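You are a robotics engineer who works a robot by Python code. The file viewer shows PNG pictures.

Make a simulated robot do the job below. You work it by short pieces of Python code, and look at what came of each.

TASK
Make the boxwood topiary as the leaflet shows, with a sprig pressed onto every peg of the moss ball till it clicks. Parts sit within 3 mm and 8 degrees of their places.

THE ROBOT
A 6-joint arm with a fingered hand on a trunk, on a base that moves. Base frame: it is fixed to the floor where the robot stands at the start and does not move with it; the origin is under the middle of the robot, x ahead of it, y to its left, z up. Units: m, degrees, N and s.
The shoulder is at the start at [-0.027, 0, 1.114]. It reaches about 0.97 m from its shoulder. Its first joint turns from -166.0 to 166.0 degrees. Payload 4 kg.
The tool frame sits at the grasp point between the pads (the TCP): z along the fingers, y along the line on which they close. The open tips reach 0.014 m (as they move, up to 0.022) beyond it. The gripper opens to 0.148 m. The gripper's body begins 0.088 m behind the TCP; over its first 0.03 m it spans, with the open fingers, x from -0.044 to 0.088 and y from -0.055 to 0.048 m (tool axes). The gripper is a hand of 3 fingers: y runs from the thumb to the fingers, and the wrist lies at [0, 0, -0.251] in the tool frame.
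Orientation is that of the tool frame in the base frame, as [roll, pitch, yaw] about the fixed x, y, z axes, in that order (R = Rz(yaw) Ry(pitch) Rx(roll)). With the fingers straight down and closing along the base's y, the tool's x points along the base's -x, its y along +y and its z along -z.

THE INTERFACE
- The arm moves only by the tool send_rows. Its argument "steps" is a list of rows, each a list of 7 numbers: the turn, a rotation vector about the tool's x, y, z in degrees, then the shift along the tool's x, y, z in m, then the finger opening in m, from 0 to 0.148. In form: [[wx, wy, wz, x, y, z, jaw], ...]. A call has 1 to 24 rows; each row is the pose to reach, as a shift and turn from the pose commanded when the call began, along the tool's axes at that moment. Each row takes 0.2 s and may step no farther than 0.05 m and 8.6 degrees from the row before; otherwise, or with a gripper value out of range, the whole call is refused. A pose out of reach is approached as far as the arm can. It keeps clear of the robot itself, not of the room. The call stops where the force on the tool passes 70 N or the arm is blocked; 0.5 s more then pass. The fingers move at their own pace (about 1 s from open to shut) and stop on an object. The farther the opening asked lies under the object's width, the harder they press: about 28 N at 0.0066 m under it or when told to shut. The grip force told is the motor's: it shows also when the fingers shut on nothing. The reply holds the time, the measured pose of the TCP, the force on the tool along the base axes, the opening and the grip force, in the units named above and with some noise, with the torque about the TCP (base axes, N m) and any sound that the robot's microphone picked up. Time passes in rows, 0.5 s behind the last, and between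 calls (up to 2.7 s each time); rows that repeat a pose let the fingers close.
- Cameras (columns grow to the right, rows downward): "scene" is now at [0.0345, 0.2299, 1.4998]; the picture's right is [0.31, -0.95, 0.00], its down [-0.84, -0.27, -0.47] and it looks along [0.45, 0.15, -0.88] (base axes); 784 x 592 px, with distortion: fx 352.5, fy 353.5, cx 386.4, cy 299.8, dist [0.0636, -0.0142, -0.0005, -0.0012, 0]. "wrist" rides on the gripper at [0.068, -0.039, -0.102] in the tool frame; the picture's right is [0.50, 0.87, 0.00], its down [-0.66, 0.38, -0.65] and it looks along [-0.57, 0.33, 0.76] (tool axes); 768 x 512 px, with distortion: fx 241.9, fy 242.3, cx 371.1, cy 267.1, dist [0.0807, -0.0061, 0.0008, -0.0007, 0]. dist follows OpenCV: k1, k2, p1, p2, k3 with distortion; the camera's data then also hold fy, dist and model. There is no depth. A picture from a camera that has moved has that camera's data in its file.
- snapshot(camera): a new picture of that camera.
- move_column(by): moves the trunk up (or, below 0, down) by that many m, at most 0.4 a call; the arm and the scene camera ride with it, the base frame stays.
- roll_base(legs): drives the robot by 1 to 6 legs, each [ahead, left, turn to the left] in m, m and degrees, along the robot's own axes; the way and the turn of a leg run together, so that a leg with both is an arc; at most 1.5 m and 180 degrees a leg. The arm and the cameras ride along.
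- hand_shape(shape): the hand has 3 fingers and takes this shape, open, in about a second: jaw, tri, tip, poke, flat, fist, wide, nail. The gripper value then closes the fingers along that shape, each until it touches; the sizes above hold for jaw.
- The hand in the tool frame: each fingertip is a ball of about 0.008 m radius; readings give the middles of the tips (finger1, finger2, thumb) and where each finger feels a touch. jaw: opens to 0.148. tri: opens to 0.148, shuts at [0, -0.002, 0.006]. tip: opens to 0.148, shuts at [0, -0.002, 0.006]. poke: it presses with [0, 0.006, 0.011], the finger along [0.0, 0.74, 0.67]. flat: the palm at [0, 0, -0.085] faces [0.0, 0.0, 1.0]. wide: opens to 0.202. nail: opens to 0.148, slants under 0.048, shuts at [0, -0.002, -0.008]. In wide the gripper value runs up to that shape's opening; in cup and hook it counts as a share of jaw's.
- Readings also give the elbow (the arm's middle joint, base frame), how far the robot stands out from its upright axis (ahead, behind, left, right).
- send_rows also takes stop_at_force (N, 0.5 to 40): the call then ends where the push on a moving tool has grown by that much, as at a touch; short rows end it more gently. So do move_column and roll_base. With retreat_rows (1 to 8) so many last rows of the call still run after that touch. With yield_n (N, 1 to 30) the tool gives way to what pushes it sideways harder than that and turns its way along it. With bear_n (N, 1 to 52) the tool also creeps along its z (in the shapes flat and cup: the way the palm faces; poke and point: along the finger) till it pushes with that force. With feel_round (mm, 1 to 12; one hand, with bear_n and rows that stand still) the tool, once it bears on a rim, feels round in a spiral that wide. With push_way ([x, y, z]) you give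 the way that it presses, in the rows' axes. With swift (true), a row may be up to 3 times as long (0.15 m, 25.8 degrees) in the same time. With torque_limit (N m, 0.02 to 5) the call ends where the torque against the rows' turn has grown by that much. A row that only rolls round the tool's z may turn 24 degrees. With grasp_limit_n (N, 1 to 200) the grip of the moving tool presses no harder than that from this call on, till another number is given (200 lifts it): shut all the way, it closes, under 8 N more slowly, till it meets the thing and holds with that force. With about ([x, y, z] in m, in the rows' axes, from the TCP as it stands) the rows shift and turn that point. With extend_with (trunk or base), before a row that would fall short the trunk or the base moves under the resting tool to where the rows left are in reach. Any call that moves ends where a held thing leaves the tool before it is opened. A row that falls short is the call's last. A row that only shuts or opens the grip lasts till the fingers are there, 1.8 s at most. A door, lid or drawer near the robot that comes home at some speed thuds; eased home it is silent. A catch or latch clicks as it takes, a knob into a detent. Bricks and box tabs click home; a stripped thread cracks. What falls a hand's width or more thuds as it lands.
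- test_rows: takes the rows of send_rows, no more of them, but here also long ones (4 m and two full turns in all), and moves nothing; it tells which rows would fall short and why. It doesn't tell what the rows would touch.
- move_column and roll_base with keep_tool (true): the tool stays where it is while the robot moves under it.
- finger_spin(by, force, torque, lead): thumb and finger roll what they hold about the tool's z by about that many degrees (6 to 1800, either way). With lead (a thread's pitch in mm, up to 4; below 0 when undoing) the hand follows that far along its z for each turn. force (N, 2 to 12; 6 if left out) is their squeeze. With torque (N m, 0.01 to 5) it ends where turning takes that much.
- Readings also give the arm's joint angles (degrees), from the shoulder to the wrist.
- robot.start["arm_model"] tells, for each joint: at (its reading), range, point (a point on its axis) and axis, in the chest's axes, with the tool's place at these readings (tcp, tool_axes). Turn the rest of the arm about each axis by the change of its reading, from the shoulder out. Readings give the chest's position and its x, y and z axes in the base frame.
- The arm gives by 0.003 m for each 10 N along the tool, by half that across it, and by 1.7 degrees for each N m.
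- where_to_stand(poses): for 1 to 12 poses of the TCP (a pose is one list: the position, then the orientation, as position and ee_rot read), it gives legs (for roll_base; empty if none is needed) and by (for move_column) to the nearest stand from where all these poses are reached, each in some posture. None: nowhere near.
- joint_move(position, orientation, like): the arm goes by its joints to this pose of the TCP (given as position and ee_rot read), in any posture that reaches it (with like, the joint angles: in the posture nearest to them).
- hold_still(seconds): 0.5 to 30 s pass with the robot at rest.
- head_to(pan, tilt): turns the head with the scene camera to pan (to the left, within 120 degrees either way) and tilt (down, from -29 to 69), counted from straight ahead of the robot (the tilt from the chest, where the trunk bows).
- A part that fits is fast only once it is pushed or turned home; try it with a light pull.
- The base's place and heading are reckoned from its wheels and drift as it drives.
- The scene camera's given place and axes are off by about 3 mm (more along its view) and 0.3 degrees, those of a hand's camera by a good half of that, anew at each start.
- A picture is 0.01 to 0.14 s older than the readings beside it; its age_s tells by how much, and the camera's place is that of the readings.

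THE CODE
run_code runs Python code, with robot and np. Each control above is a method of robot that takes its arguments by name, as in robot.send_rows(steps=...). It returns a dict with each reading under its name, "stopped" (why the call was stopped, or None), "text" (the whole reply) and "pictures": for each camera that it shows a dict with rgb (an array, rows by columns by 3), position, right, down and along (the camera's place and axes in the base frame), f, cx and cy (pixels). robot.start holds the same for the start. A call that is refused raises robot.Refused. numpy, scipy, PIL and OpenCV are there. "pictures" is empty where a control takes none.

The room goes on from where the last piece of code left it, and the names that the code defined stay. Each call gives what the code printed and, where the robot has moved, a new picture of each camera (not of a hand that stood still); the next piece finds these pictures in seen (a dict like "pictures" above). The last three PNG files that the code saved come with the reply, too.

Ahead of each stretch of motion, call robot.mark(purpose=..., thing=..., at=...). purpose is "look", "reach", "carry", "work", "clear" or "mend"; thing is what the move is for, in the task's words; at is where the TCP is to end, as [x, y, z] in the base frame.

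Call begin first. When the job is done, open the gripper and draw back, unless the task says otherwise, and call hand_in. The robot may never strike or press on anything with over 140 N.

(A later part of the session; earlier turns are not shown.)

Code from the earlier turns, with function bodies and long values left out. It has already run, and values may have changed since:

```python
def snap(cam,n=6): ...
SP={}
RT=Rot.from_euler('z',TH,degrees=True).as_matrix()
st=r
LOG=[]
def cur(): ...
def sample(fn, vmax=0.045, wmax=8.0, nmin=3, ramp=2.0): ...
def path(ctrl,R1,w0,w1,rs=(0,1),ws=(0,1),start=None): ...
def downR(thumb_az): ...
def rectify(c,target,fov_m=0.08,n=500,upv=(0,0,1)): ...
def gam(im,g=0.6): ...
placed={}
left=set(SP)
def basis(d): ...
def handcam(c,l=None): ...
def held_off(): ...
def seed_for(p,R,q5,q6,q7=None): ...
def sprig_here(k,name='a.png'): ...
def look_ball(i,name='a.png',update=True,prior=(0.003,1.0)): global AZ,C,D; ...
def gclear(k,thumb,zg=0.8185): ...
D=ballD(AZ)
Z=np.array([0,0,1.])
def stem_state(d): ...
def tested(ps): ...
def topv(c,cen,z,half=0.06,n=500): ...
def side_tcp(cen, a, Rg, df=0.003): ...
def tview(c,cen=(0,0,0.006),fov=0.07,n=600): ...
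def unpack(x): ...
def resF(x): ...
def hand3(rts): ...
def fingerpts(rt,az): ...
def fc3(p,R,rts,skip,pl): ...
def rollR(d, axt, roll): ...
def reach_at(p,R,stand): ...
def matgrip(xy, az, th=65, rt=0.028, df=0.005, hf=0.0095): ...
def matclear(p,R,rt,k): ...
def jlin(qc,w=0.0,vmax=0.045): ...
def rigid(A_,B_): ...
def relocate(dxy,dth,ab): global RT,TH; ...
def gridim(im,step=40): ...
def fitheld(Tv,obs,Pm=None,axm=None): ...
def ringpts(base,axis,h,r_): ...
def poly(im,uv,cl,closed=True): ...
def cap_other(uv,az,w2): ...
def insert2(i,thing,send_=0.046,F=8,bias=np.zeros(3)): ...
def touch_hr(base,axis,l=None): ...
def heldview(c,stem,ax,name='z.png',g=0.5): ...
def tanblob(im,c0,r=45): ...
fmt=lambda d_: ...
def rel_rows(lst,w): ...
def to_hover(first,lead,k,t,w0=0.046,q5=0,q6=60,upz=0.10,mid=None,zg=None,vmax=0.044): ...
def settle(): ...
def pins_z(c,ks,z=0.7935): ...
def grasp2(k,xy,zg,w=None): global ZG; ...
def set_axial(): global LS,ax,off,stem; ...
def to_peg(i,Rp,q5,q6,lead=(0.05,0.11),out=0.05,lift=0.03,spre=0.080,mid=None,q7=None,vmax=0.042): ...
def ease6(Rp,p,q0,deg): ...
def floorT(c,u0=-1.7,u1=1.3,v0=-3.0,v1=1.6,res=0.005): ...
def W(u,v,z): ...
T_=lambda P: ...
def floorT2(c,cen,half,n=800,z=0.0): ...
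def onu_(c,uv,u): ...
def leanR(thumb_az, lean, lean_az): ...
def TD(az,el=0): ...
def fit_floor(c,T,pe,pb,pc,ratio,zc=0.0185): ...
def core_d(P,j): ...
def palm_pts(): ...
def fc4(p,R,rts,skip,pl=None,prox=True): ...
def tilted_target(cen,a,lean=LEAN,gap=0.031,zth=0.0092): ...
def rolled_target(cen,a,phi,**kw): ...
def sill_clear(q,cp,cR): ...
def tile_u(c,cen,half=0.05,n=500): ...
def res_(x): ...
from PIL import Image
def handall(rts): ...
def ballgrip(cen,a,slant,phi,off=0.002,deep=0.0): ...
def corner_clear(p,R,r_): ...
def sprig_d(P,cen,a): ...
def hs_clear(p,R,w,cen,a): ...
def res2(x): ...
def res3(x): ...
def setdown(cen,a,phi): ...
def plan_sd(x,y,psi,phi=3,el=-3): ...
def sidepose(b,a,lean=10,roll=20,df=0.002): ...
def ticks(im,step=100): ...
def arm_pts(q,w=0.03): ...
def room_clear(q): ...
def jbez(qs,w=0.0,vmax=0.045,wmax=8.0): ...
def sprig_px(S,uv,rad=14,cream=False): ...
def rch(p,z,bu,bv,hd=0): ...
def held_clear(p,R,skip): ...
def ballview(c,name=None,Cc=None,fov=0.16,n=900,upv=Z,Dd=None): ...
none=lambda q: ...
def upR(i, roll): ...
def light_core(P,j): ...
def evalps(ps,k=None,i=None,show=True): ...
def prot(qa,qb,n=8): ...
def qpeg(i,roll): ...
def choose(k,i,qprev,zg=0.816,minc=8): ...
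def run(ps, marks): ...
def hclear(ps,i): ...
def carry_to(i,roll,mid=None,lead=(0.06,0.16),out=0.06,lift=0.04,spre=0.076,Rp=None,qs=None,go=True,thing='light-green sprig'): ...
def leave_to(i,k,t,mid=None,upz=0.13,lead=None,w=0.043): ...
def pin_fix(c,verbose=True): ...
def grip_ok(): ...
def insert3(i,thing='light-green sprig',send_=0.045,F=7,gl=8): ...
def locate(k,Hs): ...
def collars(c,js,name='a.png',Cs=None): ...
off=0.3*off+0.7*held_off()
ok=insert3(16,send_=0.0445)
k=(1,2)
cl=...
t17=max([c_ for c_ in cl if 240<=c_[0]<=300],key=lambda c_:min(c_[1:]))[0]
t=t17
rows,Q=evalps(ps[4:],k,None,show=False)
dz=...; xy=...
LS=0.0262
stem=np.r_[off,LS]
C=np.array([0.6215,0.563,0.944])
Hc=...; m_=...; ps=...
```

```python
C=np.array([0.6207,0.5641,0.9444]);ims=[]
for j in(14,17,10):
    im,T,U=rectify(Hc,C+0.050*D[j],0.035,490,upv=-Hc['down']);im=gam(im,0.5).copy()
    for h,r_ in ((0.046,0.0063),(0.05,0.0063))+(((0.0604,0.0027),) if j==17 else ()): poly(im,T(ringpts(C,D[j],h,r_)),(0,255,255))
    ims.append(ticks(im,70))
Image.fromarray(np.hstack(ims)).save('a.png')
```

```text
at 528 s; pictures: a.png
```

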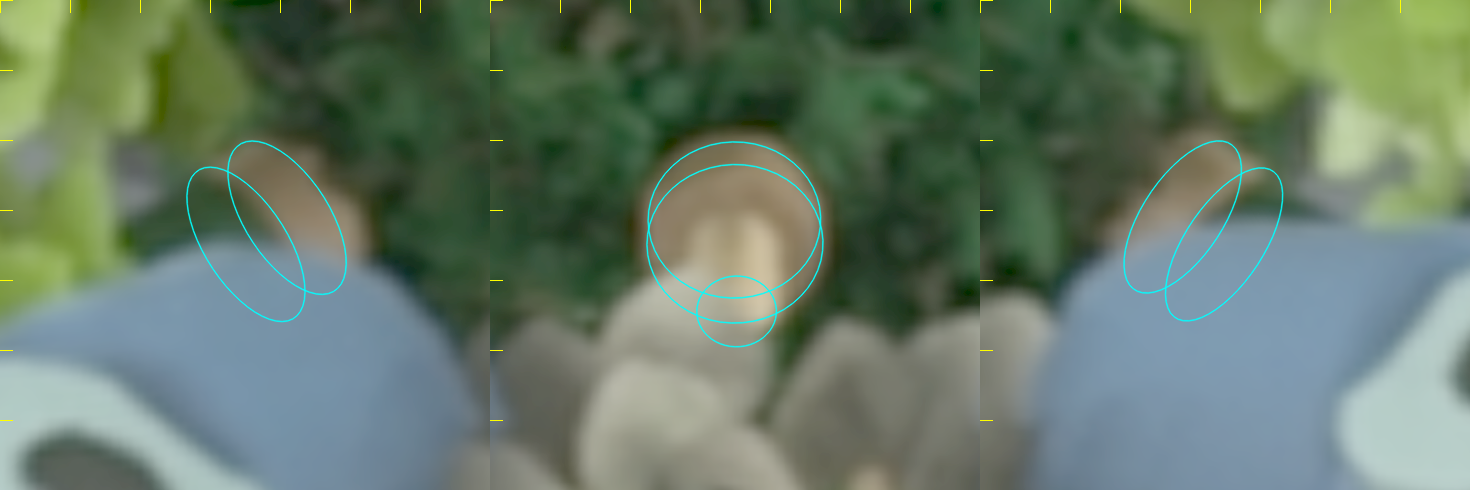

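```python
off=0.3*off+0.7*held_off();stem=np.r_[off,LS];print(stem_state(D[17]))
ok=insert3(17,thing='cream sprig',send_=0.0445);print(ok)
```

```text
(83.2, array([-0.7,  0.1, -0. ]), 0.3)
t: 532.0 | position: [0.6198, 0.5624, 1.02] | ee_rot: [179.9, 0.2, 153.9] | ft_force: [-0.4, -0.2, 1.5] | torque: [0.0, 0.0, 0.02] | gripper_width: 0.0308 | finger_force: 8.1 | fingertips: [[0.0199, 0.0118, 0.006], [-0.0219, 0.0128, 0.0065], [-0.0004, -0.0215, 0.0052]] | touch: [[0.0148, 0.0115, 0.0056], [-0.0163, 0.0105, 0.0057], [-0.0006, -0.0164, 0.0047]] | joint angles: [-0.1, 19.0, 0.0, 114.1, -0.1, 42.5, -59.8] | joints allow a turn about the tool's z of: [230.0, -110.0] | heard: snap | stops so far: 1 | stopped in row 16: the force on the tool changed by as much as was asked; the commanded pose now lies on the row's line, as far along as the tool got
stem (49.4, array([-1.1, -0.7,  0. ]), 0.2) axial 1.5 side (world) [-0.4 -0.2  0. ]
True
at 532 s; pictures: scene, wrist
```

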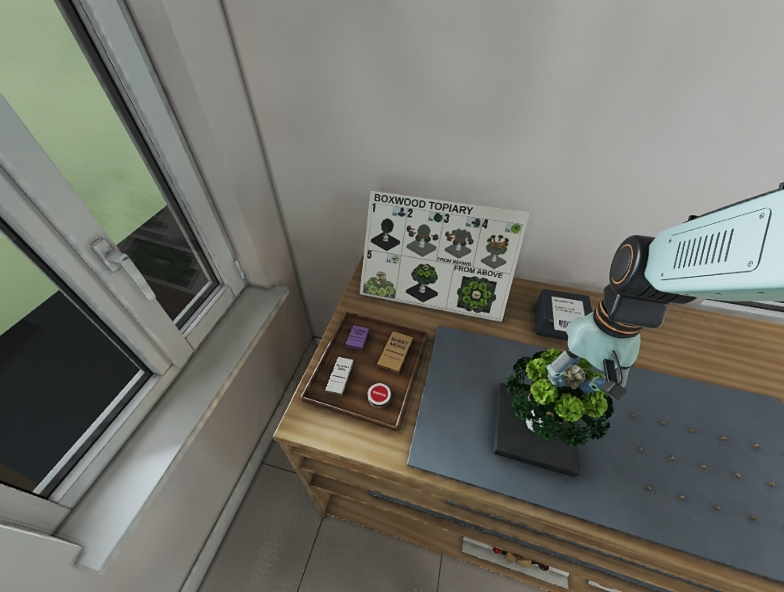

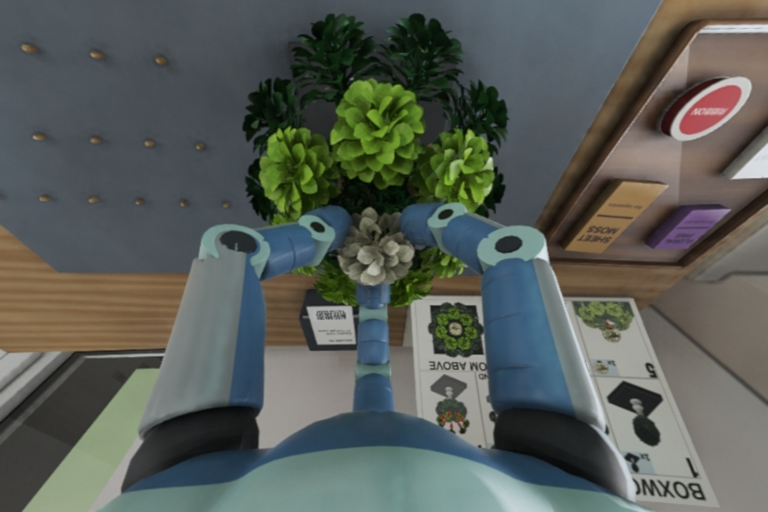

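```python
p0,R0=cur();sh=R0@np.r_[off,0]*0.7
first=[(p0,R0,0.037),(p0+sh+0.002*Z,R0,0.041),(p0+sh+0.011*Z,R0,0.042),(p0+sh+0.028*Z,R0,0.045)]
pe=W(0.57,0.37,1.13)
ps=first+sample(path([first[-1][0]+0.08*Z,pe],R0,0.045,0.08,ws=(0.2,1),start=first[-1][:2]),vmax=0.035,ramp=1.5)
rows,Q=evalps(ps[4:],None,None,show=False);print(len(ps),rows.min(0).round(),Q[-1].round())
if rows[:,:3].min()>8 and tested(ps):
    run(ps,[(0,'clear','finished topiary')])
    S=snap('scene',12);Hw=handcam(snap('wrist',8))
    a_,_,_=rectify(S,C-0.02*Z,0.30,900,upv=Z);b_,_,_=rectify(Hw,C,0.24,900,upv=RT[:,0])
    Image.fromarray(gam(a_,0.6)).save('a.png');Image.fromarray(gam(b_,0.6)).save('b.png')
```

```text
12 [  44.   22.   60. 1000.  258.  281.  217.  421.   31.    0.] [ 22.   3. 116.   2.  57. -83.   0.]
every row is in reach
t: 535.3 | position: [0.553, 0.4146, 1.1292] | ee_rot: [179.8, 0.2, 153.9] | ft_force: [-0.4, -0.4, 0.6] | torque: [-0.01, 0.01, 0.01] | gripper_width: 0.0788 | finger_force: 0.0 | fingertips: [[0.041, 0.0244, 0.0058], [-0.0414, 0.0243, 0.0061], [-0.0002, -0.0478, 0.005]] | joint angles: [22.1, 3.2, 0.0, 115.9, 2.0, 56.8, -83.1] | joints allow a turn about the tool's z of: [250.0, -90.0] | stops so far: 1
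at 535 s; pictures: scene, wrist, a.png, b.png
```

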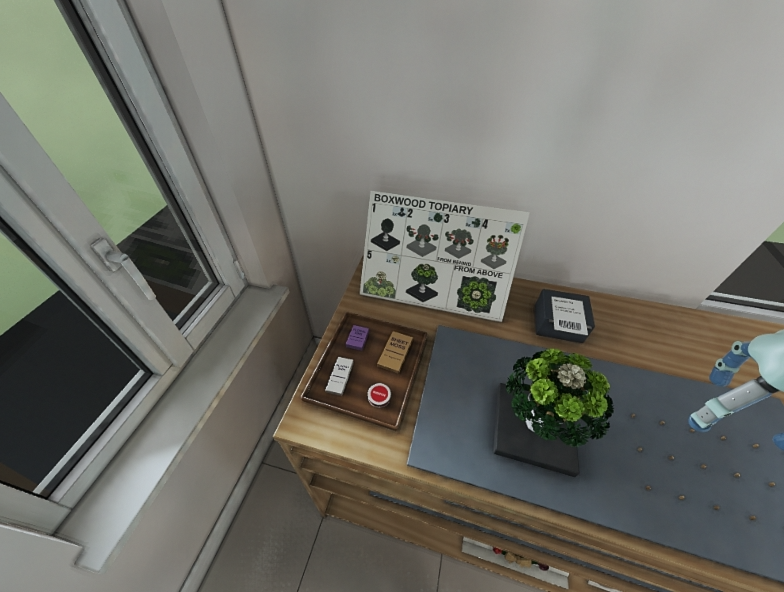

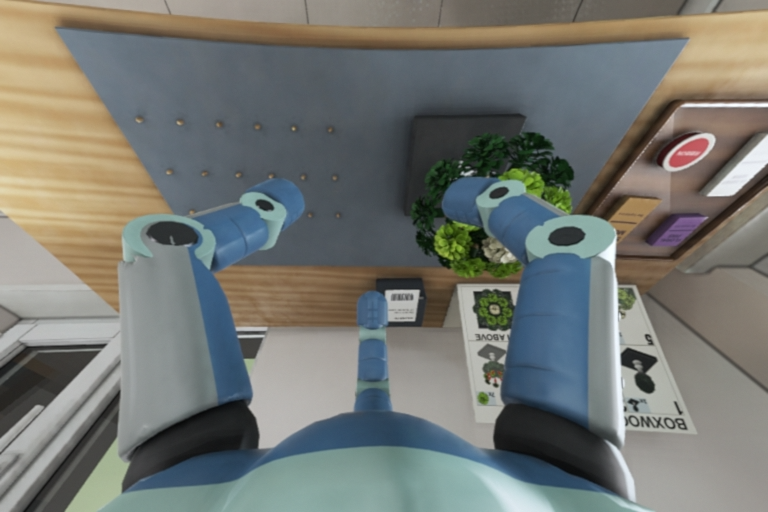

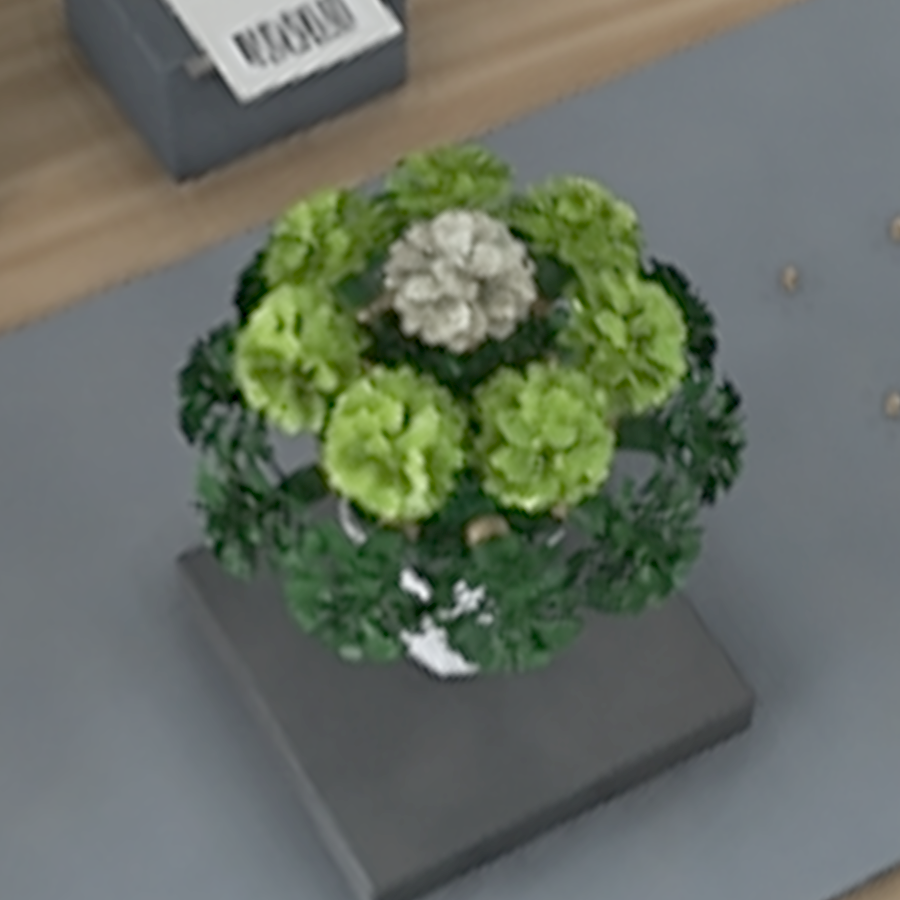

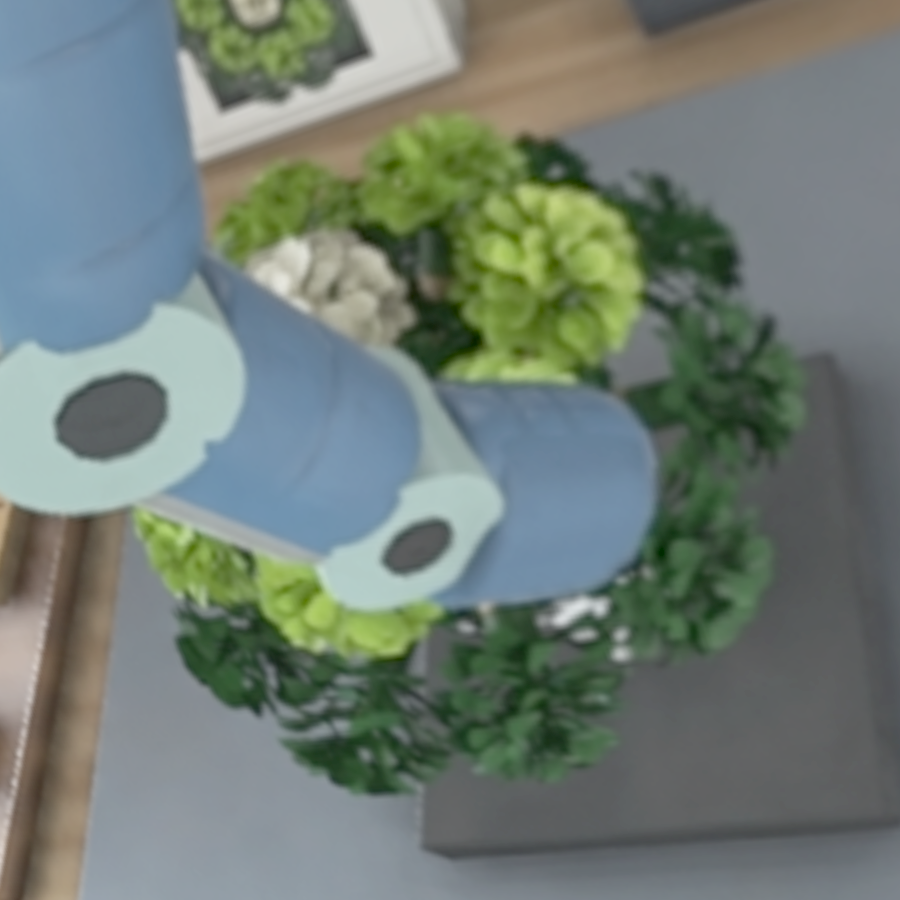

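```python
print([l['t'] for l in LOG if 'snap' in l.get('text','')],sum('snap' in l.get('text','') for l in LOG))
print([(l['t'],[x for x in l['text'].split('\n') if 'heard' in x]) for l in LOG if 'heard' in l.get('text','') and 'snap' not in l['text']])
print([(l['t'],l['stopped'][:70]) for l in LOG if l.get('stopped') and 'as much as was asked' not in l['stopped']])
print('max force',max(np.linalg.norm(l['ft_force']) for l in LOG if 'ft_force' in l))
im,T,U=rectify(S,C,0.22,990,upv=Z);im=gam(im,0.5).copy()
Cs=C+RT@np.array([-0.003,-0.0035,-0.002]);v=S['position']-C;v/=np.linalg.norm(v);e1,e2=basis(v);A=np.linspace(0,2*np.pi,50)
for j in range(18):
    r_=0.0225 if j<10 else 0.0205;c_=Cs+(0.05+(0.0235 if j<10 else 0.0225))*D[j]
    poly(im,T(c_+r_*(np.outer(np.cos(A),e1)+np.outer(np.sin(A),e2))),(255,0,0) if j==9 else (0,255,255))
Image.fromarray(im).save('a.png')
S0=robot.start['pictures']['scene'];Image.fromarray(np.hstack([S0['rgb'],S['rgb']])).save('b.png')
```

```text
[21.6, 37.6, 52.8, 68.2, 84.2, 135.6, 237.4, 257.0, 296.4, 410.6, 427.6, 442.1, 457.8, 475.0, 488.6, 502.2, 517.0, 532.0] 18
[]
[(119.5, 'stopped in leg 1: the robot was blocked (the scanner: something stands'), (147.8, 'stopped in row 5: the held thing left the tool; the commanded pose is '), (265.5, 'stopped in row 9: the held thing left the tool; the commanded pose is '), (346.4, 'stopped in row 4: the held thing left the tool; the commanded pose is ')]
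max force 11.636580253665594
at 535 s; pictures: a.png, b.png
```

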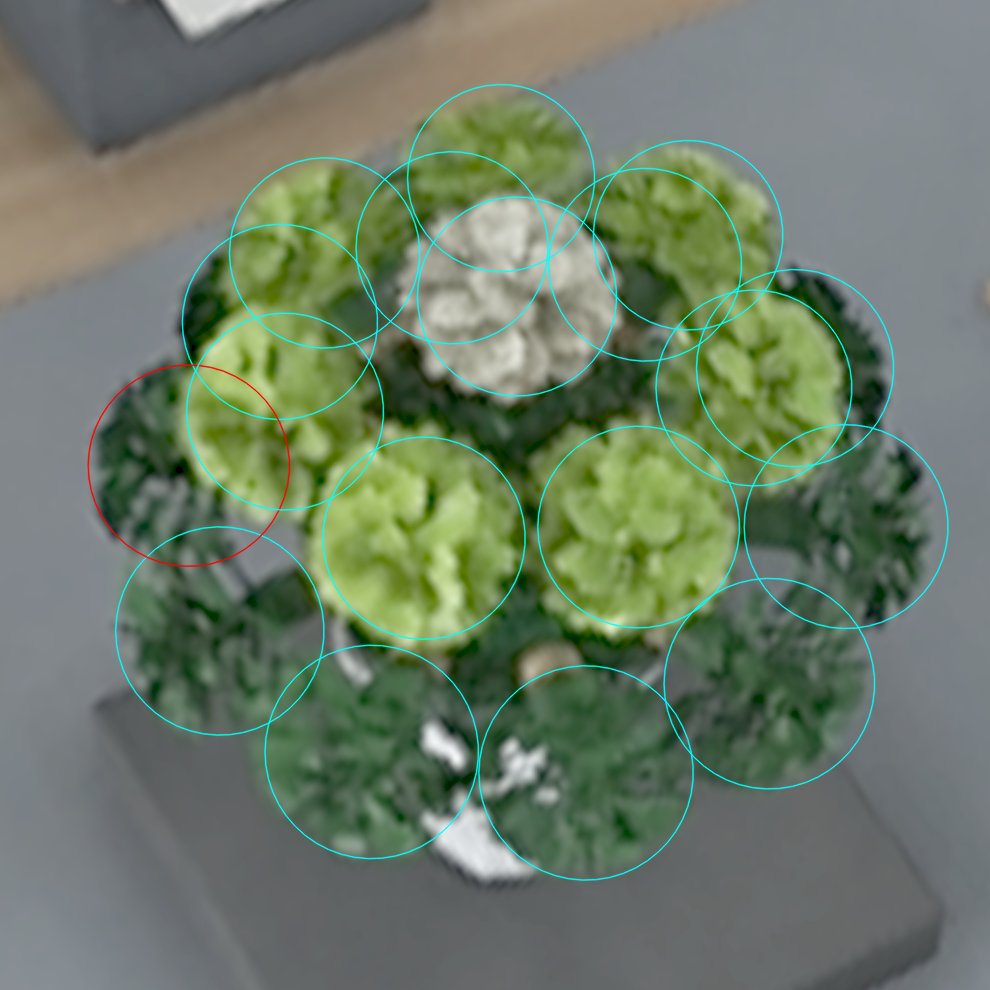

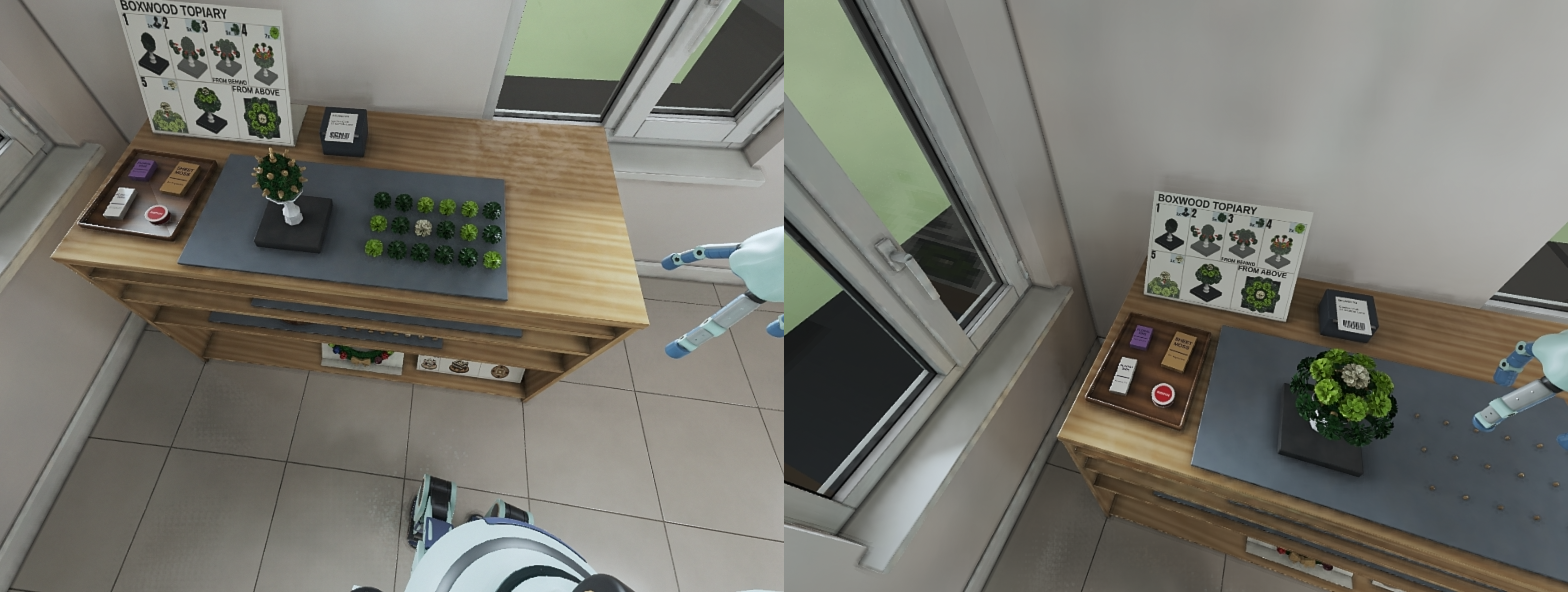

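```python
S2=snap('scene',8)
a_,_,_=rectify(S2,C-0.02*Z,0.30,800,upv=Z);Image.fromarray(gam(a_,0.6)).save('a.png')
print('mean change against last picture',np.abs(S2['rgb'].astype(float)-S['rgb']).mean().round(2))
print(st['t'],st['position'],st['gripper_width'],st['finger_force'],'left on mat',left,'placed',sorted(placed))
```

```text
mean change against last picture 0.28
535.3 [0.553, 0.4146, 1.1292] 0.0788 0.0 left on mat set() placed [0, 1, 2, 3, 4, 5, 6, 7, 8, 9, 10, 11, 12, 13, 14, 15, 16, 17]
at 535 s; pictures: a.png
```

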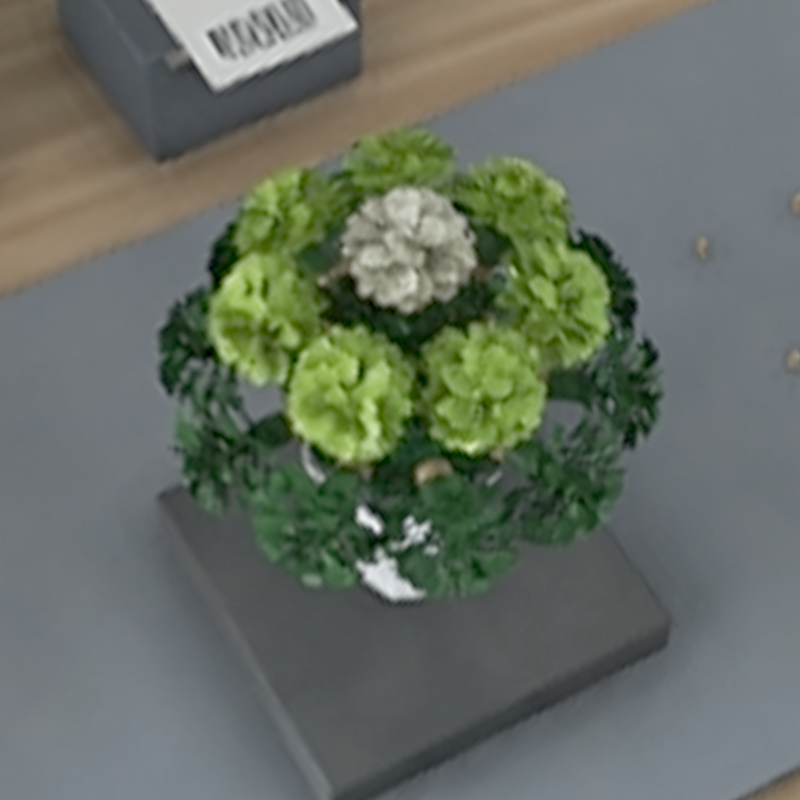

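Request:
hand_in()

```text
Handed in.
```

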